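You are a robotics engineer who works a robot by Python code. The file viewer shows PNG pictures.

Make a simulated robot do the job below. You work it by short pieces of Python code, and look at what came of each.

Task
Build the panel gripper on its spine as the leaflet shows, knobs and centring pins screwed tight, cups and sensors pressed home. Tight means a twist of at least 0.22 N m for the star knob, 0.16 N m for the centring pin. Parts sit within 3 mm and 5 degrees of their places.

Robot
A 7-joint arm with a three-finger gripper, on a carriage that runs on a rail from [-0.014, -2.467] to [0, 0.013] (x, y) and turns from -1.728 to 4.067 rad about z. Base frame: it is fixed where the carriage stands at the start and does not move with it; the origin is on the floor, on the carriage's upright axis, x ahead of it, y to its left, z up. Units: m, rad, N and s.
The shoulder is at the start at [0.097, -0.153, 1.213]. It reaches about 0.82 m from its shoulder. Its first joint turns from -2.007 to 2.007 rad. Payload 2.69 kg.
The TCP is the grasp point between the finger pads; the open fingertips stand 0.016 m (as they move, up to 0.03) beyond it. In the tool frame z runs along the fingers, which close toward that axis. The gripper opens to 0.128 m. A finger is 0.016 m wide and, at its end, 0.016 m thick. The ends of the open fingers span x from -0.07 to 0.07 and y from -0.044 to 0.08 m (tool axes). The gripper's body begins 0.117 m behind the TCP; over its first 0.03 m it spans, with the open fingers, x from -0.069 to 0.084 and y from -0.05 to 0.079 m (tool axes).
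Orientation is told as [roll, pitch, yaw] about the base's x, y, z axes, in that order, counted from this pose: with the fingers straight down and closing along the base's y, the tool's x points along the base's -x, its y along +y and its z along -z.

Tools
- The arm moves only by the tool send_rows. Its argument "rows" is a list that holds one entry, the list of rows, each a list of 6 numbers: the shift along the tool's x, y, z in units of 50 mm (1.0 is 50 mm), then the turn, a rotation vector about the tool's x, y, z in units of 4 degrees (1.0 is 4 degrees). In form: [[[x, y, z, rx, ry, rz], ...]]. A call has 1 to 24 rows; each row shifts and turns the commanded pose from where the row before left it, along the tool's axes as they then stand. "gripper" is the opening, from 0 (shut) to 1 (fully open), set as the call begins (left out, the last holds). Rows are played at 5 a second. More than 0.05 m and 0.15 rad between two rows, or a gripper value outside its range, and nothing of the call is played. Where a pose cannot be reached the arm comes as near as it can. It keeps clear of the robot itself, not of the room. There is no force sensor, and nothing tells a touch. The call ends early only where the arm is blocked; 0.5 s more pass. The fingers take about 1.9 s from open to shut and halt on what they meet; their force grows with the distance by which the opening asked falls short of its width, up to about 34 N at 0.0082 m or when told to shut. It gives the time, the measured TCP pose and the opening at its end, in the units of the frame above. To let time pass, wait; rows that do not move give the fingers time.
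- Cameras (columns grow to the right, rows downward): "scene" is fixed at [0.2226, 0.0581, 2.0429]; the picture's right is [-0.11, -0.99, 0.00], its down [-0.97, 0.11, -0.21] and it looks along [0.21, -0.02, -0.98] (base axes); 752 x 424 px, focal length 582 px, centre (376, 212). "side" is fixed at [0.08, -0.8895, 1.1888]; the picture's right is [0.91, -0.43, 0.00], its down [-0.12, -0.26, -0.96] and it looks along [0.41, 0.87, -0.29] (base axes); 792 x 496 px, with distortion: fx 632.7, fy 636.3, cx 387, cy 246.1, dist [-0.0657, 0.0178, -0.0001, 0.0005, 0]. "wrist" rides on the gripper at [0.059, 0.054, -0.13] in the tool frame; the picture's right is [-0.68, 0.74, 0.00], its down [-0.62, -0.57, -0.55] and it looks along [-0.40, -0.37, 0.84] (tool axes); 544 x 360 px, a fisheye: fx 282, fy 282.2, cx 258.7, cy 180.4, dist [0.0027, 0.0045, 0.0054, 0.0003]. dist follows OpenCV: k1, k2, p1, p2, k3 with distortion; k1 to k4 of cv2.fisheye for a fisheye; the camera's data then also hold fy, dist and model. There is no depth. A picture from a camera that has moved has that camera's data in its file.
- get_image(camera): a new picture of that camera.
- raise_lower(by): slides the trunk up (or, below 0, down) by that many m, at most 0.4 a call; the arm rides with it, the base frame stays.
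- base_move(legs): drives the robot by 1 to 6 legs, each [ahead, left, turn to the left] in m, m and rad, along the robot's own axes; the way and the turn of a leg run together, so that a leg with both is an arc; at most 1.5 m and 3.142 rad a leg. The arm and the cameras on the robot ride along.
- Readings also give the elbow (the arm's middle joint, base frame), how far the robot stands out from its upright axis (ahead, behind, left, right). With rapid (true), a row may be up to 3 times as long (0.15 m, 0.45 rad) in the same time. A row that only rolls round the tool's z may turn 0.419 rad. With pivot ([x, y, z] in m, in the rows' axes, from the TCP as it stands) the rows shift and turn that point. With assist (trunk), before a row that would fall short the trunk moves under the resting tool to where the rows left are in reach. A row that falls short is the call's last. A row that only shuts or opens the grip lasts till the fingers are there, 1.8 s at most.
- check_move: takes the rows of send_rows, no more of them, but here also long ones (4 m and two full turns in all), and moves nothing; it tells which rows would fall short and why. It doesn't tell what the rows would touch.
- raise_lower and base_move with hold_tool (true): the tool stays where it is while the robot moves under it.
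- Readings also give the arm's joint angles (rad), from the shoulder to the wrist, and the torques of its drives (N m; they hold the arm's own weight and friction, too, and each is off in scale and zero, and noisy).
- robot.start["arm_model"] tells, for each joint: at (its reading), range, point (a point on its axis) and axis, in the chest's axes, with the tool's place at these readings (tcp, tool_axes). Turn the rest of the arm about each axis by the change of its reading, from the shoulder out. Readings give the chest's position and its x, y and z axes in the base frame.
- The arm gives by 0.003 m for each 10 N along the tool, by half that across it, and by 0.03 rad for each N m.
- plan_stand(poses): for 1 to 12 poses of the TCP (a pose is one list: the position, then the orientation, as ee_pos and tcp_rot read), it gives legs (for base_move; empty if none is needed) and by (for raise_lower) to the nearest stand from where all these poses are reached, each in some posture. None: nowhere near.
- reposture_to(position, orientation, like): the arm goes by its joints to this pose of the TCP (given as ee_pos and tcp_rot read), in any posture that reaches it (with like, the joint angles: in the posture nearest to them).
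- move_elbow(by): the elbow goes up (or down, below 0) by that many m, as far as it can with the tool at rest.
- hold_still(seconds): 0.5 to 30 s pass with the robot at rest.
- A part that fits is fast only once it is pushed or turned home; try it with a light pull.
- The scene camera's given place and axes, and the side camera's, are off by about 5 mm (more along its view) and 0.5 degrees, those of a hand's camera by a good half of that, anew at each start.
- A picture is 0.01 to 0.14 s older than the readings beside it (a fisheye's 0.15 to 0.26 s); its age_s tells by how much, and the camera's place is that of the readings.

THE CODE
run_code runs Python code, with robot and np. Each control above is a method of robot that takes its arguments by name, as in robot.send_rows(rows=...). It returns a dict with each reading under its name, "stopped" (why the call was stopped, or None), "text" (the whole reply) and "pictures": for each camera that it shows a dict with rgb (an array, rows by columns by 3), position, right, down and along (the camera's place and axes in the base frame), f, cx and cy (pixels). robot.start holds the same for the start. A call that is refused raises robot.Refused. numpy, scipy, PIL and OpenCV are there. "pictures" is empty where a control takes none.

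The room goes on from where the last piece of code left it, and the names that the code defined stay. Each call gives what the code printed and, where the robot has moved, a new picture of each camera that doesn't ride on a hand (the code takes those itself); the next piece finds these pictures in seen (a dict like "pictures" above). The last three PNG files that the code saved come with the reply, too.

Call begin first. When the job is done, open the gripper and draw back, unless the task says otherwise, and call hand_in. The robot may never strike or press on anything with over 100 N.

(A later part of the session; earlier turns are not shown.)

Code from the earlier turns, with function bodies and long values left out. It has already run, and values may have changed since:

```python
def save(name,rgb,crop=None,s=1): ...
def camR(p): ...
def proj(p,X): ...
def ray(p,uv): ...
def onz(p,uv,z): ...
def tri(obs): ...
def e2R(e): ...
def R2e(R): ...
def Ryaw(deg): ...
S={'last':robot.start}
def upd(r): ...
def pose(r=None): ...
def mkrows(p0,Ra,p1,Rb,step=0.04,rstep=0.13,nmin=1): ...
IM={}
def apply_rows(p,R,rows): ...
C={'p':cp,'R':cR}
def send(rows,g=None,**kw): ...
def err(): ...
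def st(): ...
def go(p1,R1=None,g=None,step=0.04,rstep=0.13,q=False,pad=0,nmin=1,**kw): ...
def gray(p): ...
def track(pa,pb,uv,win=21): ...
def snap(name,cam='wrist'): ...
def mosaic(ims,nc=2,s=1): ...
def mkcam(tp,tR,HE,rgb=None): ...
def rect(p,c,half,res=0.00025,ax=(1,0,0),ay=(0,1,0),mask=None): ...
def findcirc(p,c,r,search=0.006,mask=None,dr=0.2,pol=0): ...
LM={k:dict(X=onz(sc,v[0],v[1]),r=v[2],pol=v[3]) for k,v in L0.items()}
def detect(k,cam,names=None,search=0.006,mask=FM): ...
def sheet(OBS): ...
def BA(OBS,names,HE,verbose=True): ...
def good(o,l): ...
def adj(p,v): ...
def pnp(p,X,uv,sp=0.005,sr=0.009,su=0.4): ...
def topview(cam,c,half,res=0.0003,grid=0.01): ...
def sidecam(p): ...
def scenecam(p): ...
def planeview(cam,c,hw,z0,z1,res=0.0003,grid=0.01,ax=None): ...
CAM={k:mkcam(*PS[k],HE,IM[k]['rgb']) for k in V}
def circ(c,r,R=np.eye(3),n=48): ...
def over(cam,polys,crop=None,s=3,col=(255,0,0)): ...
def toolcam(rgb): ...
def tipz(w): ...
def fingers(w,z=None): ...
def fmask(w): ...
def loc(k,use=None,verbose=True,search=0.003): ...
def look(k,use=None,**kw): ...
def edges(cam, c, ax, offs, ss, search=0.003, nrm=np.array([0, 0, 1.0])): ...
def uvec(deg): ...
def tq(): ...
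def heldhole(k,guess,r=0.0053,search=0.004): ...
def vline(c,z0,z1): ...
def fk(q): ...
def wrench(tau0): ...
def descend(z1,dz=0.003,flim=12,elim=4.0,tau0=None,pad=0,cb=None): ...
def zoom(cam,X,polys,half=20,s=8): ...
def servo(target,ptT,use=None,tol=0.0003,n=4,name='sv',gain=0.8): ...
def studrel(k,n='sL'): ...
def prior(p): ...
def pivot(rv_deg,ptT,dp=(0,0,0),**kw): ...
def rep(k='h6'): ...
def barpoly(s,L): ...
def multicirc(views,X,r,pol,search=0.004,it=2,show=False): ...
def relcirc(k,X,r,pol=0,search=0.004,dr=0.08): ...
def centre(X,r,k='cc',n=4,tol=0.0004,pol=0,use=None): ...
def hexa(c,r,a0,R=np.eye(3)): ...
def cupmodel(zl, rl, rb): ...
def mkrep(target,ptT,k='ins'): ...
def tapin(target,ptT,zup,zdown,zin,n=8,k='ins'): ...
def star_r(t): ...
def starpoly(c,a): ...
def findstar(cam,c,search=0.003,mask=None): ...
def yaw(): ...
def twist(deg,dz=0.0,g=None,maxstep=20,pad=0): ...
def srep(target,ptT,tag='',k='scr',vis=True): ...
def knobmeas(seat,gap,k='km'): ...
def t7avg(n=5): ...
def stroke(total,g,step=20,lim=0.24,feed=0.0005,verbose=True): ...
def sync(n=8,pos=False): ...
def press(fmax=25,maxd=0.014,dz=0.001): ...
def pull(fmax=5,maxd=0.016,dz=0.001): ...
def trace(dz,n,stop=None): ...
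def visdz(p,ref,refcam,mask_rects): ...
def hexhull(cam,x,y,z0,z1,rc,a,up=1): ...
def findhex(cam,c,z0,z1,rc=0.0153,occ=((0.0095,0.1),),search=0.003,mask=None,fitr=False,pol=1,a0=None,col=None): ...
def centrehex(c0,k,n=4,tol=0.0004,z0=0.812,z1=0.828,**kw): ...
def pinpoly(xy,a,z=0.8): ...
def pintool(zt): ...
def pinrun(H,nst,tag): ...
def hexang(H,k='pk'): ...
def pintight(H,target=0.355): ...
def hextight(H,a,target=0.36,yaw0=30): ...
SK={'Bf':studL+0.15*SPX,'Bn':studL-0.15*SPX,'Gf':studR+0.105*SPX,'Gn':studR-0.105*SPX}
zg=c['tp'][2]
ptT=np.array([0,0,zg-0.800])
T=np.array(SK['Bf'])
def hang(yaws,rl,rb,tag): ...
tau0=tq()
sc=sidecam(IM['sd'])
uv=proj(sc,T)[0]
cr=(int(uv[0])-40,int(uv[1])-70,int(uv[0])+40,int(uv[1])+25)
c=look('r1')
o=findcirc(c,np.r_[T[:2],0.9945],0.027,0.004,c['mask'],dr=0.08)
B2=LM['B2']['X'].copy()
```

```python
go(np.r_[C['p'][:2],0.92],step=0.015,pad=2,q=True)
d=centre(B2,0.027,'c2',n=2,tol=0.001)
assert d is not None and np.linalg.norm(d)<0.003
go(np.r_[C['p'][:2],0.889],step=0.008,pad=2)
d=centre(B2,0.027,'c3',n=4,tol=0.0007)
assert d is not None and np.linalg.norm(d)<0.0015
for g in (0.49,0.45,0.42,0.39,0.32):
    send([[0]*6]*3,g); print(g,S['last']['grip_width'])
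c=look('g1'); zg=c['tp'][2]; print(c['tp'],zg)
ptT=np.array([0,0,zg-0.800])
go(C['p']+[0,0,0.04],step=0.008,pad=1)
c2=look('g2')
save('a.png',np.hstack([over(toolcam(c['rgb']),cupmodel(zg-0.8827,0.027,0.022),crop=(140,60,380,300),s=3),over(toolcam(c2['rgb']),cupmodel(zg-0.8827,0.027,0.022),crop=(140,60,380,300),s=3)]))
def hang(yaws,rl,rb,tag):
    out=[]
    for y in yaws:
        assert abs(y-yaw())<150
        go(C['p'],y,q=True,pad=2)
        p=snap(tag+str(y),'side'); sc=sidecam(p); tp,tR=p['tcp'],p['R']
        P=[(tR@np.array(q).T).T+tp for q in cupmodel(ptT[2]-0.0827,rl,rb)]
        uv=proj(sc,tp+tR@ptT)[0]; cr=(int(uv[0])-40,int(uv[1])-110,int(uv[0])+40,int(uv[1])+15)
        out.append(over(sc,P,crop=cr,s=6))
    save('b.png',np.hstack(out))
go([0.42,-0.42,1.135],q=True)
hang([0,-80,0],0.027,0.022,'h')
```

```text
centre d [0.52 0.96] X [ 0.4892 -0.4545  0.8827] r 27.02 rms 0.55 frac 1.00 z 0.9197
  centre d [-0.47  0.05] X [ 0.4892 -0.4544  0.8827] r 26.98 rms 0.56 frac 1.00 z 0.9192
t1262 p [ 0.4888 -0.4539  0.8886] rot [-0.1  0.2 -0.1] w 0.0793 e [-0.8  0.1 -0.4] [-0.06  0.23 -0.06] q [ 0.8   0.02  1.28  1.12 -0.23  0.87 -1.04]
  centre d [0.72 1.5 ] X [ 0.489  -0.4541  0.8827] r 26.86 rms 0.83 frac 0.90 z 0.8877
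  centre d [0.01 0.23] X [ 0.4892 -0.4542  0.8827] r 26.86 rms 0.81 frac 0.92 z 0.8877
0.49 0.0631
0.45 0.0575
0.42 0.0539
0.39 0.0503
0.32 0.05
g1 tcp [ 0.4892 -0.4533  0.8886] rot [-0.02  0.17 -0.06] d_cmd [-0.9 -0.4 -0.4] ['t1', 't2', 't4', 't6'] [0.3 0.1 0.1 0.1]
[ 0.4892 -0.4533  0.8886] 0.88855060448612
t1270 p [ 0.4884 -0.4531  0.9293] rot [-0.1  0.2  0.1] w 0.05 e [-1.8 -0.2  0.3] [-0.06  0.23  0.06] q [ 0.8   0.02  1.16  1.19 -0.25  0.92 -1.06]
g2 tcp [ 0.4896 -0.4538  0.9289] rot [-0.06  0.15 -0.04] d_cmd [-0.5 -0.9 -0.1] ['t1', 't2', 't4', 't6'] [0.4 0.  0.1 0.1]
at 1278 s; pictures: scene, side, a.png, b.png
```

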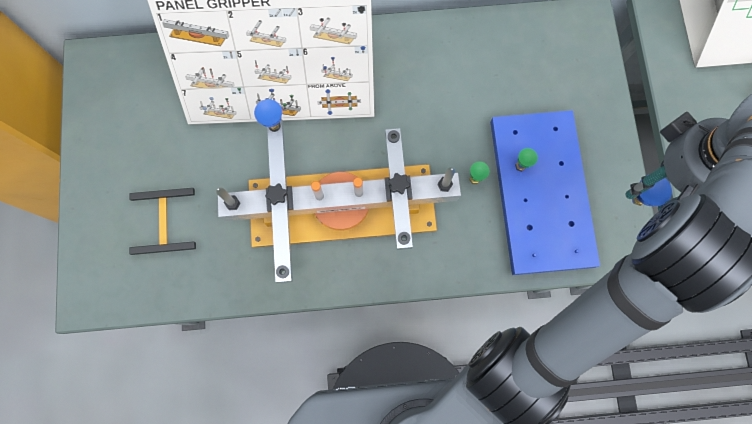

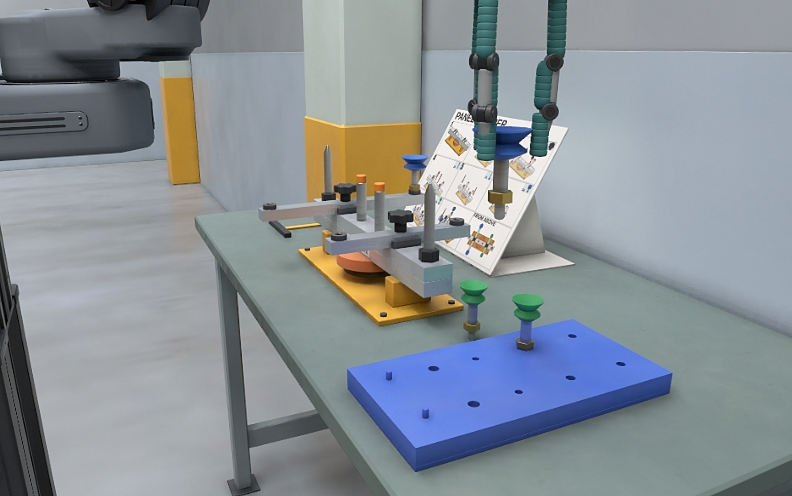

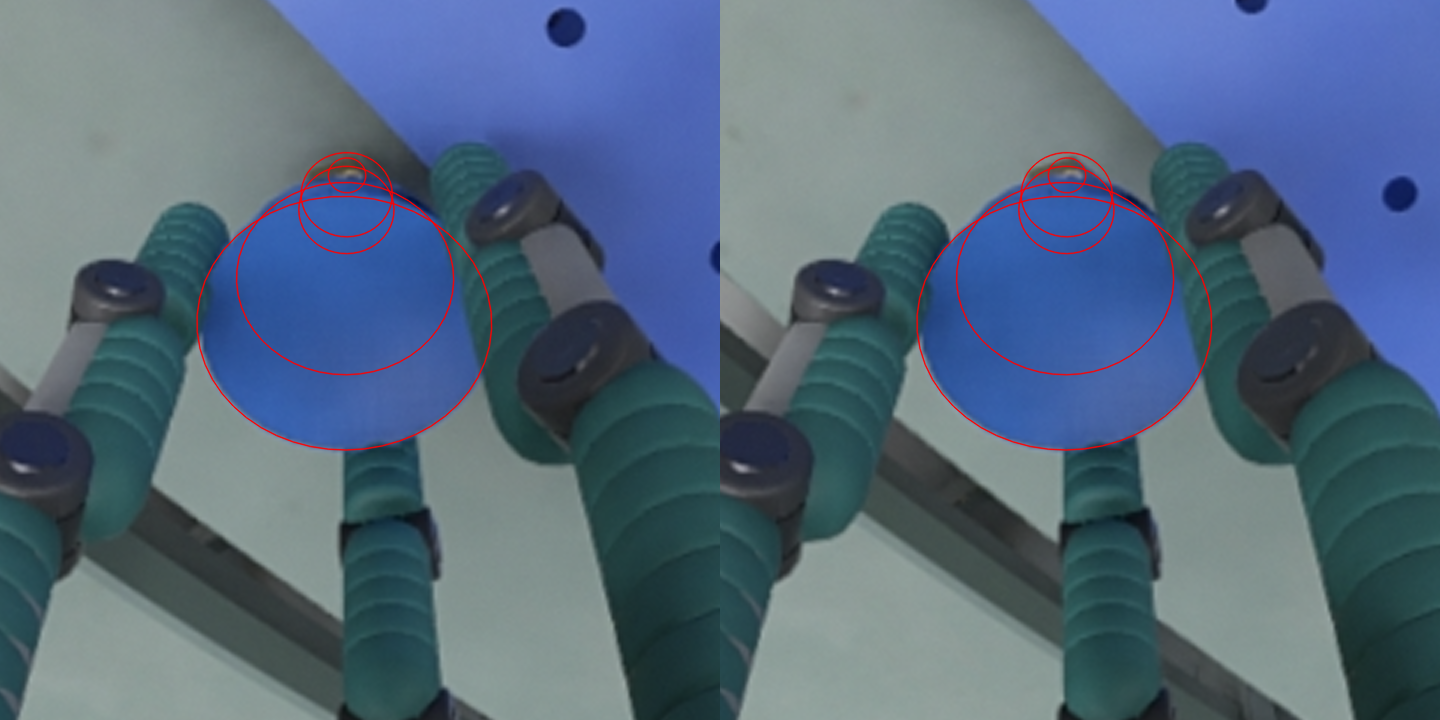

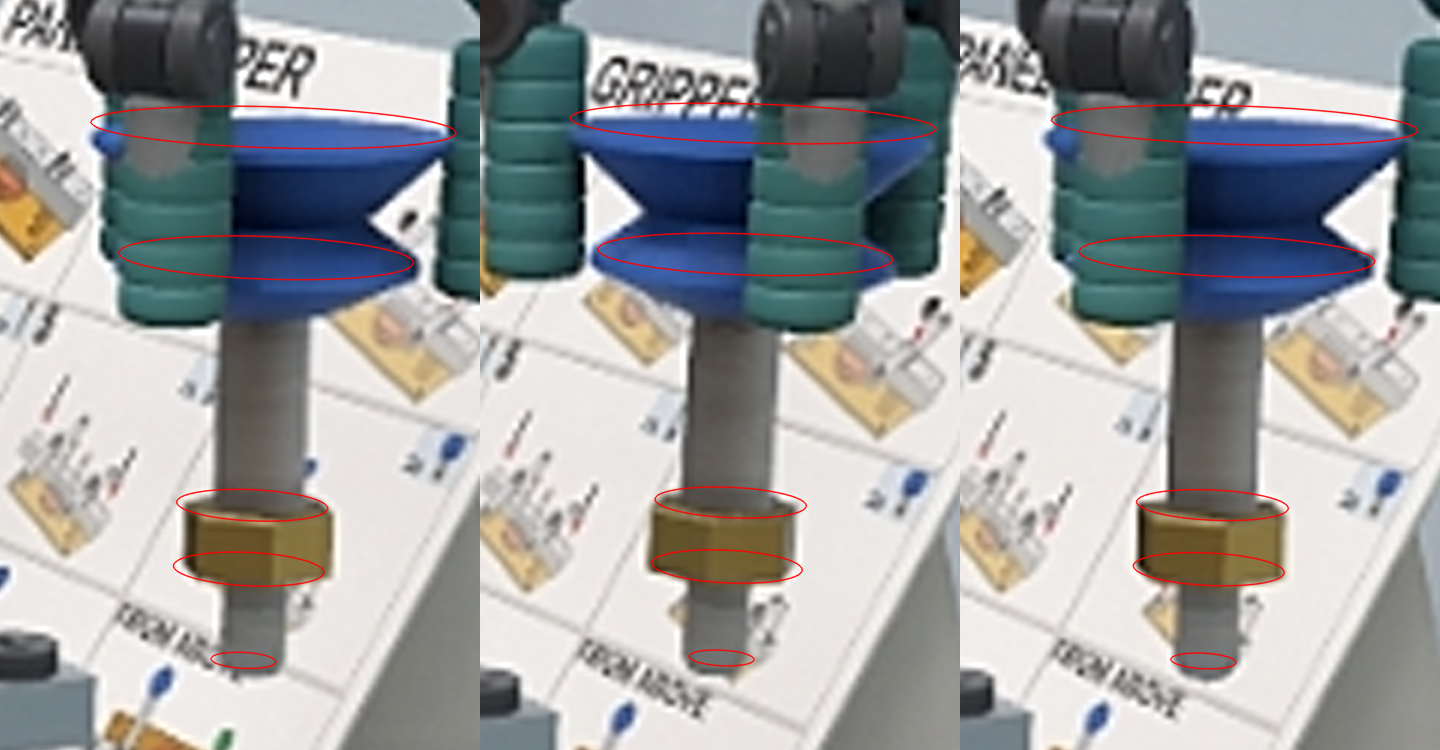

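```python
ptT[:2]=[-0.0007,-0.0011]
T=np.array(SK['Bn']); 
print(robot.check_move(rows=[mkrows(C['p'],C['R'],np.r_[T[:2],1.13],Ryaw(0),0.04,0.13,1)])['text'][:300])
go(np.r_[T[:2],1.13],0,step=0.04)
for z in (1.08,1.058):
    go(np.r_[T[:2],z],q=True,step=0.02,pad=2)
    k='s%d'%(z*1000); c=look(k)
    o=findcirc(c,np.r_[T[:2],0.9242],0.013,mask=c['mask']); 
    if o: print(o['X'],o['r'],o['rms'],o['frac'])
st(); print(S['last']['elbow'])
save('a.png',over(c,[circ(np.r_[T[:2],0.928],0.0056),circ(np.r_[T[:2],0.9242],0.013)],s=2))
```

```text
every row is in reach
t1282 p [0.3743 0.2213 1.1275] rot [-0.1  0.2 -0.2] w 0.05 e [ 2.1  1.1 -2.5] [-0.11  0.23 -0.23] q [-0.48 -0.23  0.03  2.35 -0.23  0.89  0.47]
s1080 tcp [0.374  0.2219 1.0791] rot [ 0.02  0.11 -0.1 ] d_cmd [ 1.8  1.7 -0.9] [] []
[0.3716 0.2198 0.9242] 0.013189002639308493 0.3895989257858543 1.0
s1058 tcp [0.373  0.221  1.0577] rot [-0.04  0.13 -0.13] d_cmd [ 0.8  0.8 -0.3] [] []
[0.3721 0.2193 0.9242] 0.013147734062964283 0.4391856918212191 1.0
t1284 p [0.3726 0.2218 1.0579] rot [ 0.   0.2 -0.2] w 0.05 e [ 0.4  1.6 -0.1] [ 0.    0.23 -0.23] q [-0.49 -0.21  0.24  2.48 -0.12  0.48  0.58]
[0.2767, 0.1379, 1.5384]
at 1285 s; pictures: scene, side, a.png
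```

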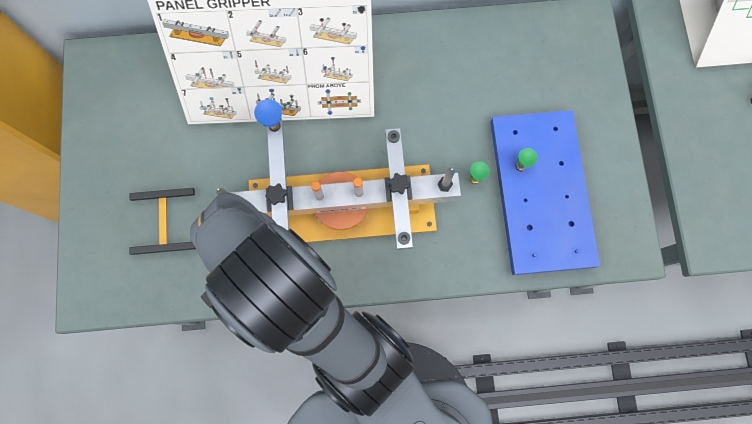

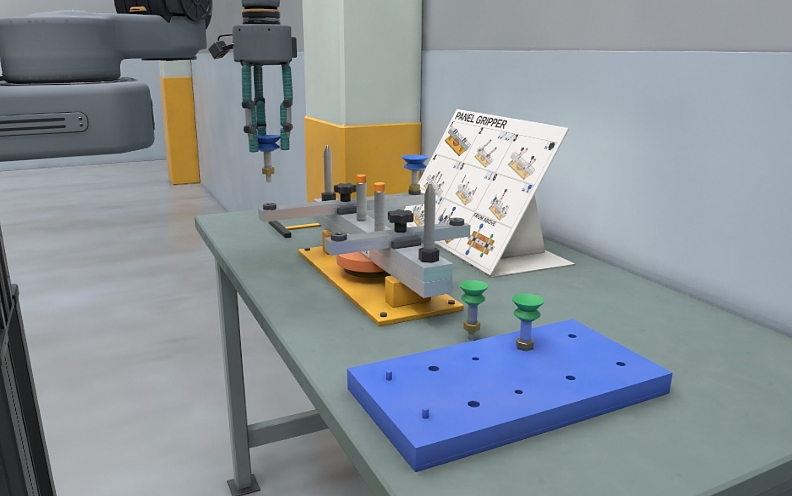

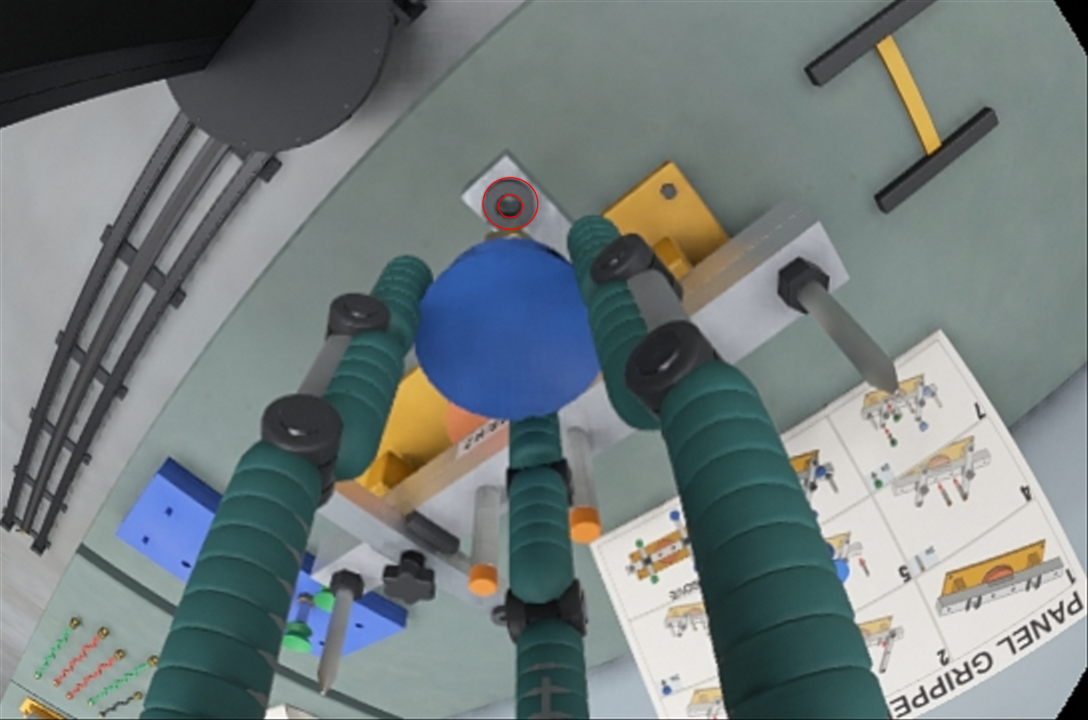

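```python
print(robot.check_move(rows=[mkrows(C['p'],C['R'],np.r_[T[:2],0.99],Ryaw(0),0.01,0.13,1)])['text'][:300])
print([ (j['range']) for j in robot.start['arm_model']['joints']] if 'joints' in robot.start['arm_model'] else robot.start['arm_model'].keys())
o=detect(k,c,['b2','s1','s2'],search=0.003,mask=c['mask']); print({n:(v['X'].round(4),round(v['r'],4),round(v['rms'],2),v['frac'],round(v['g'],1)) for n,v in o.items()})
```

```text
every row is in reach
dict_keys(['at', 'range', 'point', 'axis', 'slides', 'tcp', 'tool_axes'])
{'b2': (array([0.4616, 0.2838, 0.8127]), np.float64(0.0059), 0.39, np.float64(1.0), 12.9)}
at 1285 s; pictures: scene, side
```

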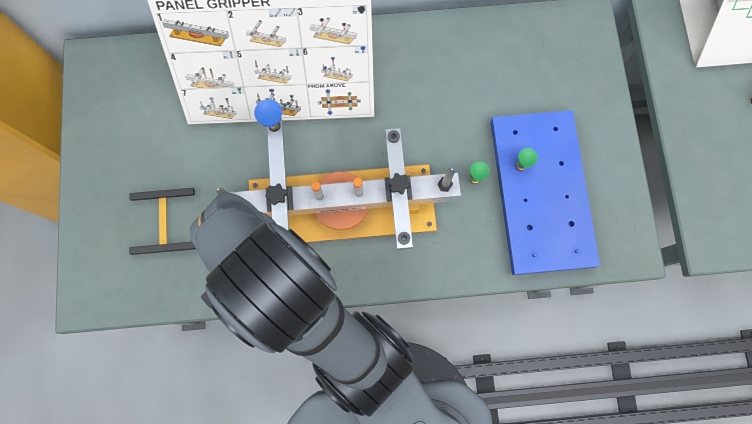

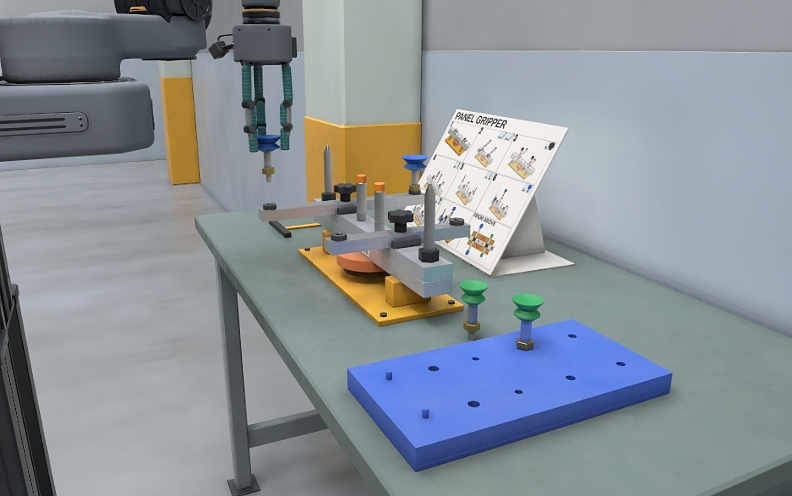

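```python
def good(o,l): return o['rms']<0.45 and o['frac']>0.8 and o['g']>(1.5 if l['r']<0.01 else 0.5)
print(np.round(robot.start['arm_model']['range'],2))
go(np.r_[T[0]-0.0012,T[1]+0.0002,1.024],step=0.01,pad=2)
c=servo(T,ptT,n=4,gain=0.7,tol=0.0005)
c=look('sv')
tau0=tq()
ok=descend(1.010,0.002,tau0=tau0,flim=7,elim=3.0,cb=mkrep(T,ptT))
snap('sd','side'); sc=sidecam(IM['sd']); uv=proj(sc,T)[0]; cr=(int(uv[0])-40,int(uv[1])-70,int(uv[0])+40,int(uv[1])+25)
save('b.png',over(sc,[],crop=cr,s=7))
```

```text
[[-1.95  1.95]
 [-2.36  2.36]
 [-0.31  2.71]
 [ 0.03  2.57]
 [-2.86  2.86]
 [-2.86  2.86]
 [-3.    3.  ]]
t1287 p [0.3715 0.2214 1.0244] rot [ 0.   0.2 -0.1] w 0.05 e [0.5 1.  0.4] [ 0.    0.23 -0.11] q [-0.49 -0.2   0.37  2.52 -0.07  0.29  0.62]
  servo [-0.38  0.07  0.  ] z 0.9355 [-0.02  0.12 -0.09]
sv tcp [0.372  0.2213 1.0241] rot [-0.02  0.12 -0.09] d_cmd [1.1 0.9 0.1] ['b2'] [0.]
z 1.0220 e [ 0.8 -0.3 -0.4] a [ 0.   0.2 -0.1] F [ 0.2 -0.4  1.5] Mz 0.07 w 0.05
      rel [ 0.9  -1.1   5.36]
z 1.0200 e [-0.2  1.1  0.1] a [-0.1  0.2 -0.2] F [ 0.3  0.2 -1.4] Mz 0.02 w 0.05
      rel [-0.38 -0.85  3.04]
z 1.0180 e [0.2 1.1 0.5] a [-0.1  0.2 -0.2] F [ 0.1 -0.3  2.4] Mz 0.08 w 0.05
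      rel [ 0.39 -0.86  2.13]
z 1.0160 e [ 0.1  1.3 -1. ] a [ 0.   0.2 -0.2] F [ 0.2 -0.4  1.7] Mz 0.03 w 0.05
      rel [ 0.12 -0.93 -0.36]
z 1.0140 e [0.9 0.6 0.4] a [ 0.   0.2 -0.2] F [ 0.4 -0.2  1.3] Mz 0.00 w 0.05
      rel [ 0.27 -0.94 -2.18]
z 1.0120 e [ 0.8  1.  -0.6] a [ 0.   0.1 -0.1] F [1.2 0.5 0.4] Mz -0.02 w 0.05
      rel [ 1.12 -0.5  -4.58]
z 1.0100 e [ 1.5 -0.   0.6] a [ 0.3 -0.  -0.1] F [0.6 2.5 1.3] Mz 0.02 w 0.05
      rel [ 1.38 -0.84 -6.6 ]
at 1290 s; pictures: scene, side, b.png
```

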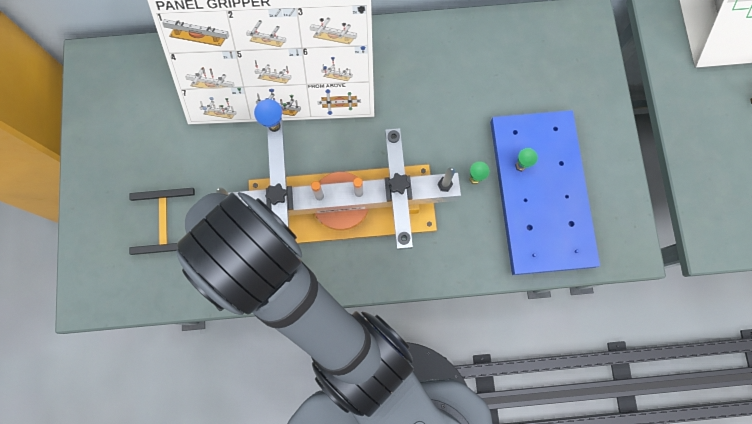

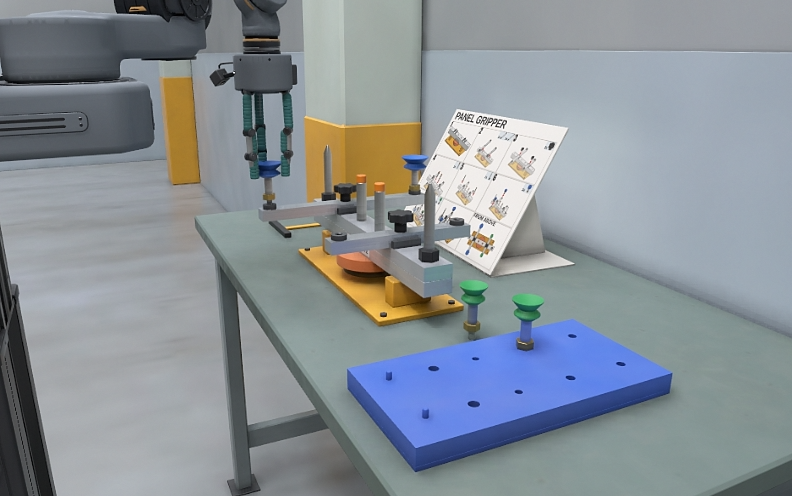

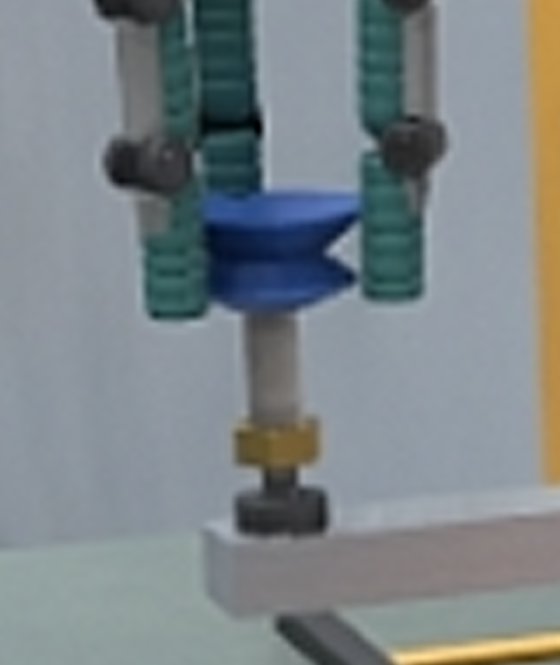

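```python
go(C['p']+[0.0004,-0.0004,0],q=True)
ok=descend(1.006,0.002,tau0=tau0,flim=8,elim=3.5,cb=mkrep(T,ptT))
press(20,maxd=0.016)
c=look('p1'); print((c['tp']+c['tR']@ptT-T)*1000); st()
snap('sd','side'); sc=sidecam(IM['sd']); uv=proj(sc,T)[0]; cr=(int(uv[0])-40,int(uv[1])-70,int(uv[0])+40,int(uv[1])+25)
save('b.png',over(sc,[],crop=cr,s=7))
```

```text
z 1.0080 e [ 0.4  1.4 -1.4] a [ 0.3  0.1 -0.1] F [-0.5  3.9  1.6] Mz 0.00 w 0.05
      rel [  1.7   -0.52 -10.13]
z 1.0060 e [-0.2  0.7 -1.3] a [ 0.3 -0.  -0.1] F [0.7 2.1 3.6] Mz 0.02 w 0.05
      rel [  0.83  -0.51 -11.26]
  cz 1.0050 z 1.0044 ez -0.6 F [0.1 3.4 4. ] w 0.05
  cz 1.0040 z 1.0035 ez -0.5 F [1.1 3.3 1.9] w 0.05
  cz 1.0030 z 1.0021 ez -0.9 F [1.9 2.9 3.8] w 0.05
  cz 1.0020 z 1.0018 ez -0.2 F [2.6 2.4 3. ] w 0.05
  cz 1.0010 z 1.0012 ez 0.2 F [3.5 2.1 2.9] w 0.05
  cz 1.0000 z 1.0012 ez 1.2 F [1.5 1.5 8.3] w 0.05
  cz 0.9990 z 1.0012 ez 2.2 F [1.5 1.1 6.9] w 0.05
  cz 0.9980 z 1.0011 ez 3.1 F [ 2.3  2.4 15.4] w 0.05
  cz 0.9970 z 1.0011 ez 4.1 F [ 2.5  0.2 14. ] w 0.05
  cz 0.9960 z 1.0011 ez 5.1 F [ 2.3  0.1 18.3] w 0.05
  cz 0.9950 z 1.0011 ez 6.1 F [ 2.6 -0.2 22.2] w 0.05
p1 tcp [0.3721 0.2187 1.0008] rot [ 0.41  0.03 -0.16] d_cmd [ 0.7 -1.3  5.8] ['b2'] [0.1]
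[  0.5716  -2.0173 -15.7716]
t1297 p [0.3713 0.2192 1.0011] rot [ 0.4  0.1 -0.2] w 0.05 e [-0.1 -0.8  6.1] [ 0.4   0.06 -0.17] q [-0.48 -0.21  0.47  2.54  0.01  0.15  0.61]
at 1297 s; pictures: scene, side, b.png
```

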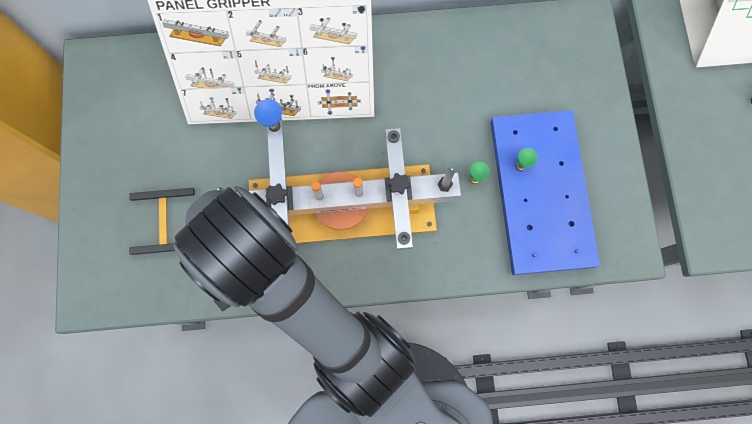

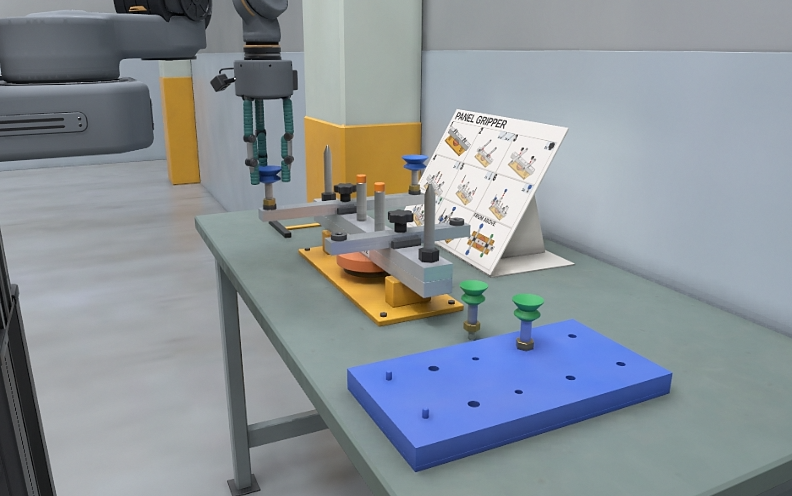

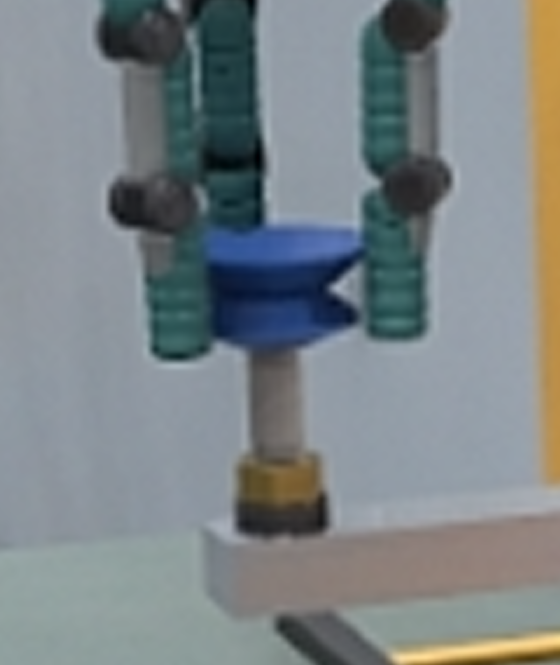

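```python
go(np.r_[C['p'][:2],1.000],step=0.003,q=True,pad=1); print(wrench(tau0).round(1))
def pull2(n=3,dz=0.0008):
    for i in range(n):
        go(C['p']+[0,0,dz],q=True,pad=1); w=wrench(tau0)
        print('  up cz %.4f z %.4f'%(C['p'][2],S['last']['ee_pos'][2]),'ez %.1f'%err()[0][2],'F',w[:3].round(1))
        if w[2]<-3.5: break
pull2(4)
press(16,maxd=0.014)
go(np.r_[C['p'][:2],1.000],step=0.003,q=True,pad=1); print(wrench(tau0).round(1))
```

```text
[ 3.  -0.8  8.6 -0.1]
  up cz 1.0008 z 1.0011 ez 0.3 F [4.3 0.  3.2]
  up cz 1.0016 z 1.0012 ez -0.4 F [0.7 0.1 2. ]
  up cz 1.0024 z 1.0012 ez -1.2 F [ 1.6 -1.9 -2.7]
  up cz 1.0032 z 1.0012 ez -2.0 F [ 0.1  0.3 -9.2]
  cz 1.0022 z 1.0012 ez -1.0 F [ 0.1 -2.2 -3.2] w 0.05
  cz 1.0012 z 1.0012 ez 0.0 F [ 0.2 -2.4  0.5] w 0.05
  cz 1.0002 z 1.0011 ez 0.9 F [ 0.4 -1.7  5.7] w 0.05
  cz 0.9992 z 1.0011 ez 1.9 F [-1.2 -0.3  7. ] w 0.05
  cz 0.9982 z 1.0011 ez 2.9 F [ 1.5 -4.2 12.2] w 0.05
  cz 0.9972 z 1.0011 ez 3.9 F [ 1.5 -0.9 11.1] w 0.05
  cz 0.9962 z 1.0011 ez 4.9 F [ 1.  -1.6 17.4] w 0.05
[ 0.2 -1.2  6.5 -0. ]
at 1303 s; pictures: scene, side
```

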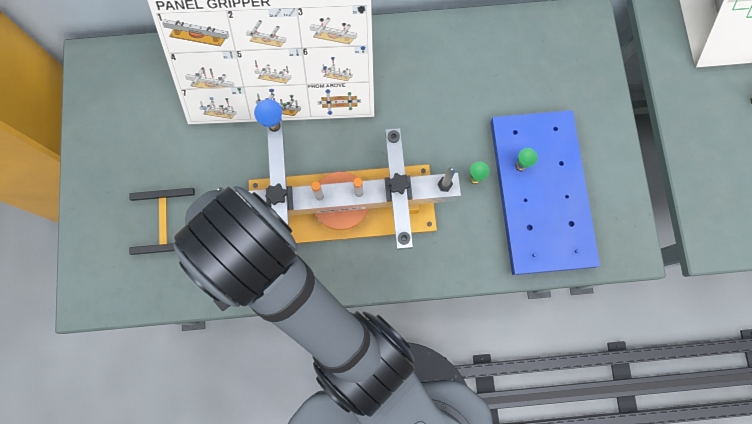

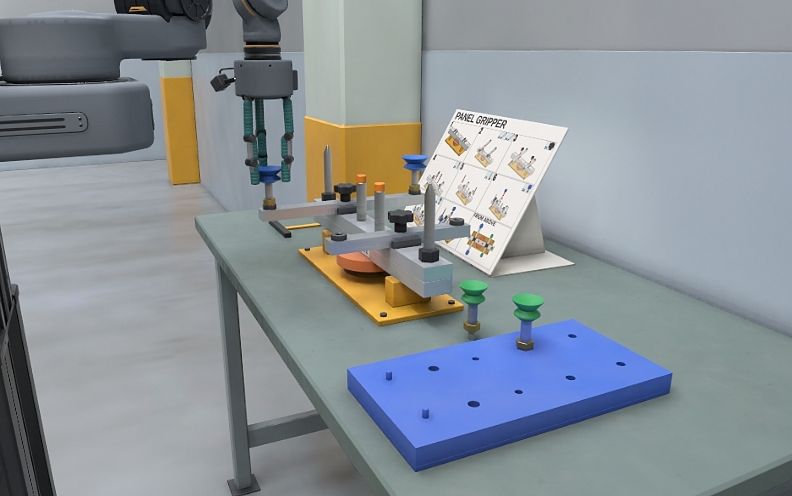

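```python
send([[0]*6]*3,0.45); send([[0]*6]*3,0.62)
go(np.r_[C['p'][:2],1.045],step=0.012,pad=1)
c=look('r2'); 
o=findcirc(c,np.r_[T[:2],0.9945],0.027,0.004,c['mask'],dr=0.08); print(o and (o['X'],o['r'],o['rms']))
save('a.png',over(c,[circ(np.r_[T[:2],0.9945],0.027)],s=2))
go(np.r_[C['p'][:2],1.10],step=0.03,q=True)
G2=np.array([0.5633,-0.2962,0.8965])
go([0.42,-0.15,1.10],q=True,g=0.47)
go(np.r_[G2[:2],1.08],pad=1)
go(np.r_[G2[:2],0.965],step=0.025,pad=2)
d=centre(G2,0.020,'c1',n=1)
save('b.png',over(CAM['c1'],[circ(G2,0.020)],s=2))
```

```text
t1307 p [0.3711 0.2188 1.0461] rot [-0.1  0.2  0.2] w 0.0789 e [-0.3 -1.2  1.1] [-0.11  0.23  0.17] q [-0.49 -0.21  0.28  2.51 -0.1   0.41  0.59]
r2 tcp [0.3717 0.2192 1.0456] rot [-0.1   0.13  0.13] d_cmd [ 0.3 -0.9  0.6] [] []
(array([0.373 , 0.2193, 0.9945]), np.float64(0.02727048185922132), 0.5997687503158469)
t1312 p [ 0.5659 -0.295   1.0785] rot [ 0.1  0.2 -0.1] w 0.0598 e [ 2.6  1.2 -1.5] [ 0.06  0.17 -0.11] q [ 0.76 -0.31  0.74  1.41 -0.32  1.17 -0.76]
t1314 p [ 0.5638 -0.2952  0.9639] rot [ 0.1  0.2 -0.1] w 0.0598 e [ 0.5  1.  -1.1] [ 0.06  0.17 -0.11] q [ 0.76 -0.31  0.97  1.47 -0.21  0.82 -0.66]
  centre d [-0.85  0.44] X [ 0.563  -0.2951  0.8965] r 19.91 rms 0.61 frac 1.00 z 0.9637
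at 1314 s; pictures: scene, side, a.png, b.png
```

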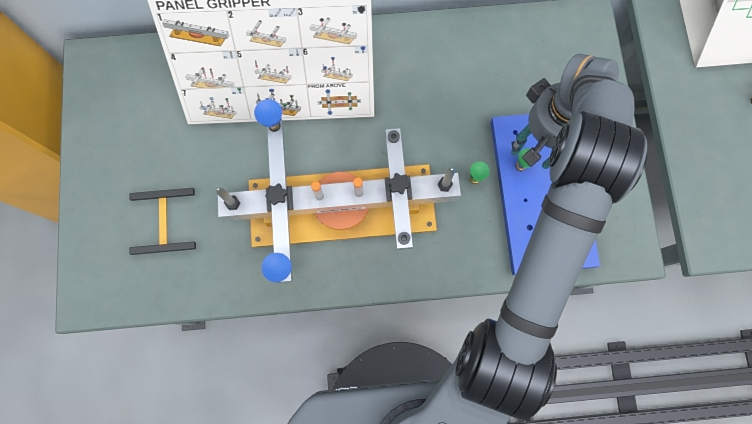

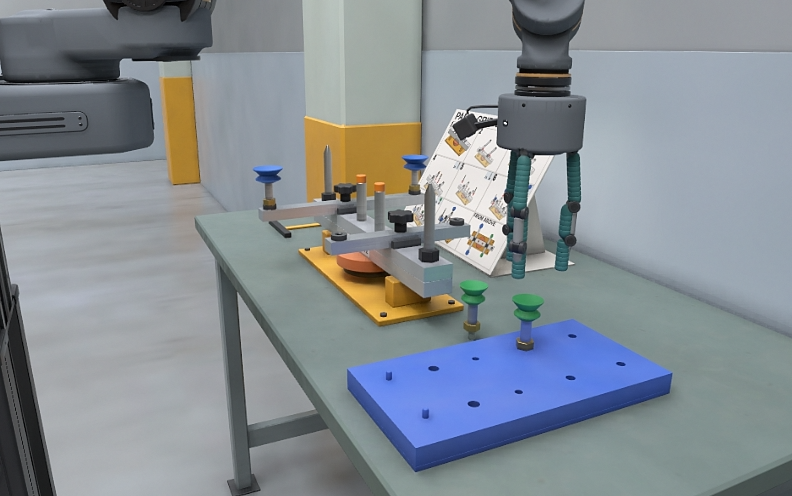

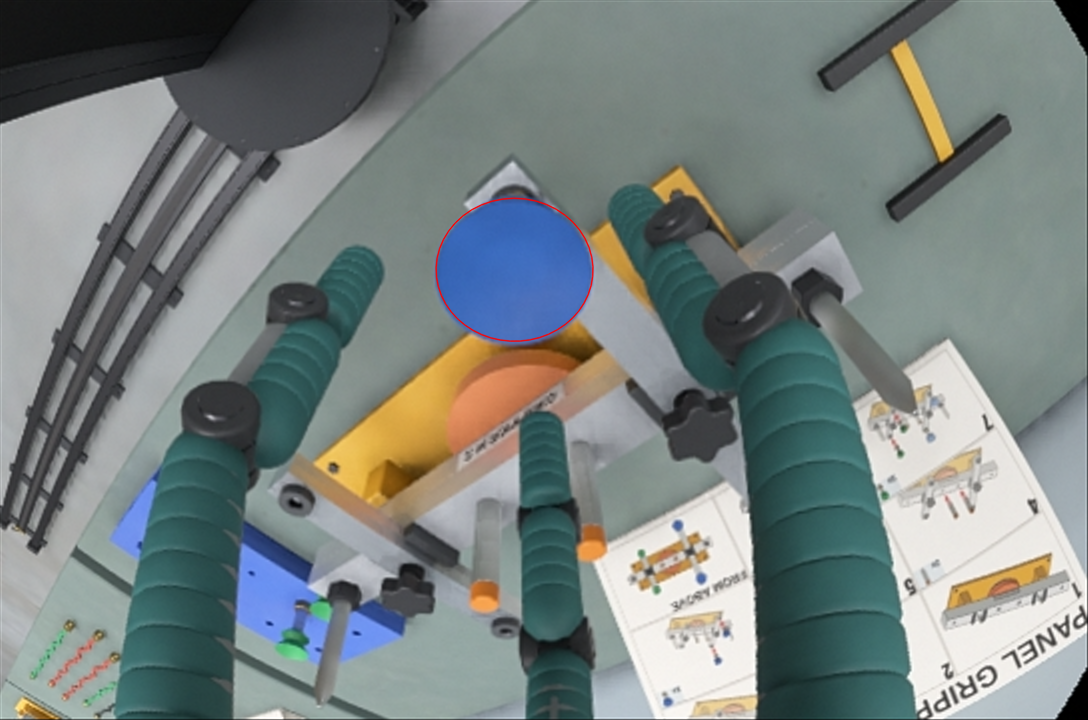

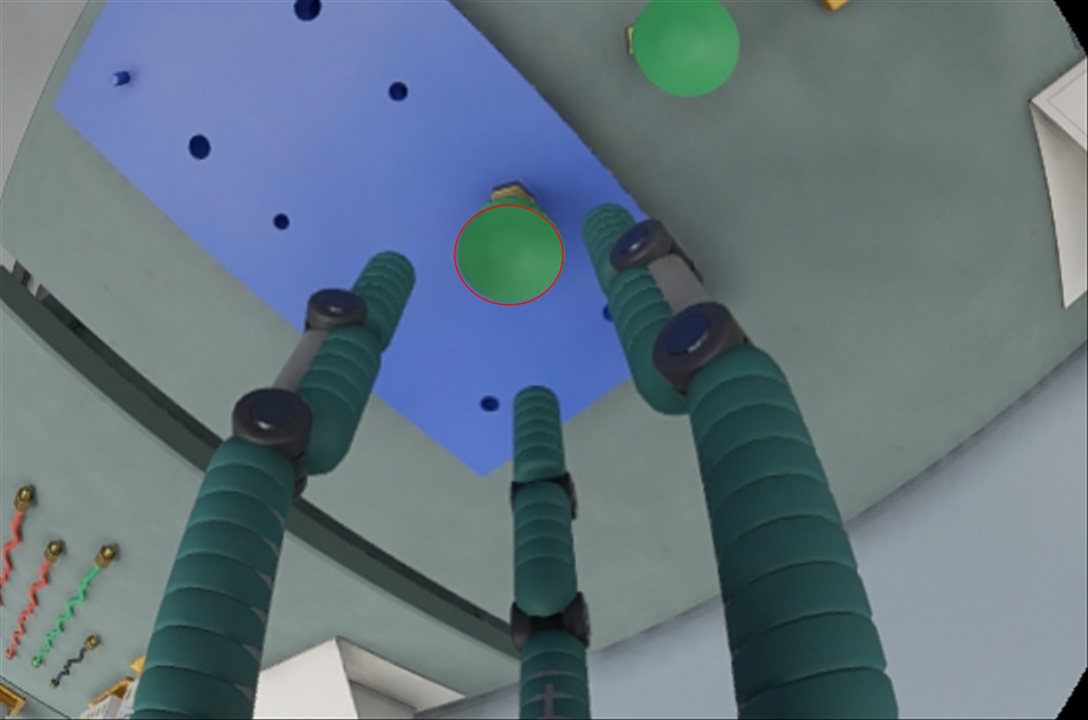

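```python
go(np.r_[C['p'][:2]+[-0.0004,0.0002],0.934],step=0.015,pad=2,q=True)
d=centre(G2,0.020,'c2',n=2,tol=0.001)
assert d is not None and np.linalg.norm(d)<0.003
go(np.r_[C['p'][:2],0.903],step=0.008,pad=2)
d=centre(G2,0.020,'c3',n=4,tol=0.0006)
assert d is not None and np.linalg.norm(d)<0.0015
for g in (0.38,0.335,0.30,0.22):
    send([[0]*6]*3,g); print(g,S['last']['grip_width'])
c=look('g1'); zg=c['tp'][2]; print(c['tp'],zg)
ptT=np.array([0,0,zg-0.8138]); tau0=tq()
for i in range(5):
    go(C['p']+[0,0,0.004],q=True); print(err()[0].round(1),wrench(tau0).round(1))
go(C['p']+[0,0,0.03],step=0.008,pad=1)
c2=look('g2')
save('a.png',np.hstack([over(toolcam(c['rgb']),cupmodel(ptT[2]-0.0827,0.020,0.0165),crop=(140,60,380,300),s=3),over(toolcam(c2['rgb']),cupmodel(ptT[2]-0.0827,0.020,0.0165),crop=(140,60,380,300),s=3)]))
go([0.53,-0.33,1.03],q=True)
go([0.42,-0.42,1.135],q=True)
hang([0,-80,0],0.020,0.0165,'h')
```

```text
centre d [0.06 1.34] X [ 0.563  -0.2951  0.8965] r 19.94 rms 0.82 frac 1.00 z 0.9340
  centre d [-0.03  0.07] X [ 0.5632 -0.2951  0.8965] r 19.80 rms 0.62 frac 1.00 z 0.9337
t1317 p [ 0.5633 -0.2949  0.9032] rot [ 0.1  0.2 -0.1] w 0.0598 e [0.4 0.1 0.2] [ 0.06  0.17 -0.11] q [ 0.75 -0.3   1.13  1.43 -0.18  0.68 -0.62]
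  centre d [-0.39  0.13] X [ 0.5631 -0.295   0.8965] r 19.73 rms 0.47 frac 0.88 z 0.9035
0.38 0.0486
0.335 0.0428
0.3 0.038
0.22 0.0371
g1 tcp [ 0.5634 -0.2951  0.9041] rot [ 0.02  0.09 -0.07] d_cmd [ 0.5 -0.1  1.1] ['t5', 't6'] [0.  0.1]
[ 0.5634 -0.2951  0.9041] 0.904072177543415
[ 0.3 -0.4 -0.9] [-0.7 -0.3  0.8 -0. ]
[ 0.5 -0.2 -0.7] [-0.2 -0.1 -0.9 -0. ]
[ 0.6 -0.4 -1. ] [-0.1  0.5 -0.6  0. ]
[-0.2 -0.9  0.9] [0.5 0.2 0.3 0. ]
[-0.5  0.1  0.6] [ 0.1  0.2 -0.9 -0. ]
t1325 p [ 0.5625 -0.2948  0.9523] rot [ 0.1  0.2 -0.1] w 0.0371 e [-0.4  0.2 -0.7] [ 0.06  0.17 -0.11] q [ 0.81 -0.38  1.    1.46 -0.21  0.79 -0.63]
g2 tcp [ 0.5634 -0.2952  0.9527] rot [ 0.06  0.11 -0.1 ] d_cmd [ 0.4 -0.2 -0.3] ['t5', 't6'] [0.1 0.1]
at 1335 s; pictures: scene, side, a.png, b.png
```

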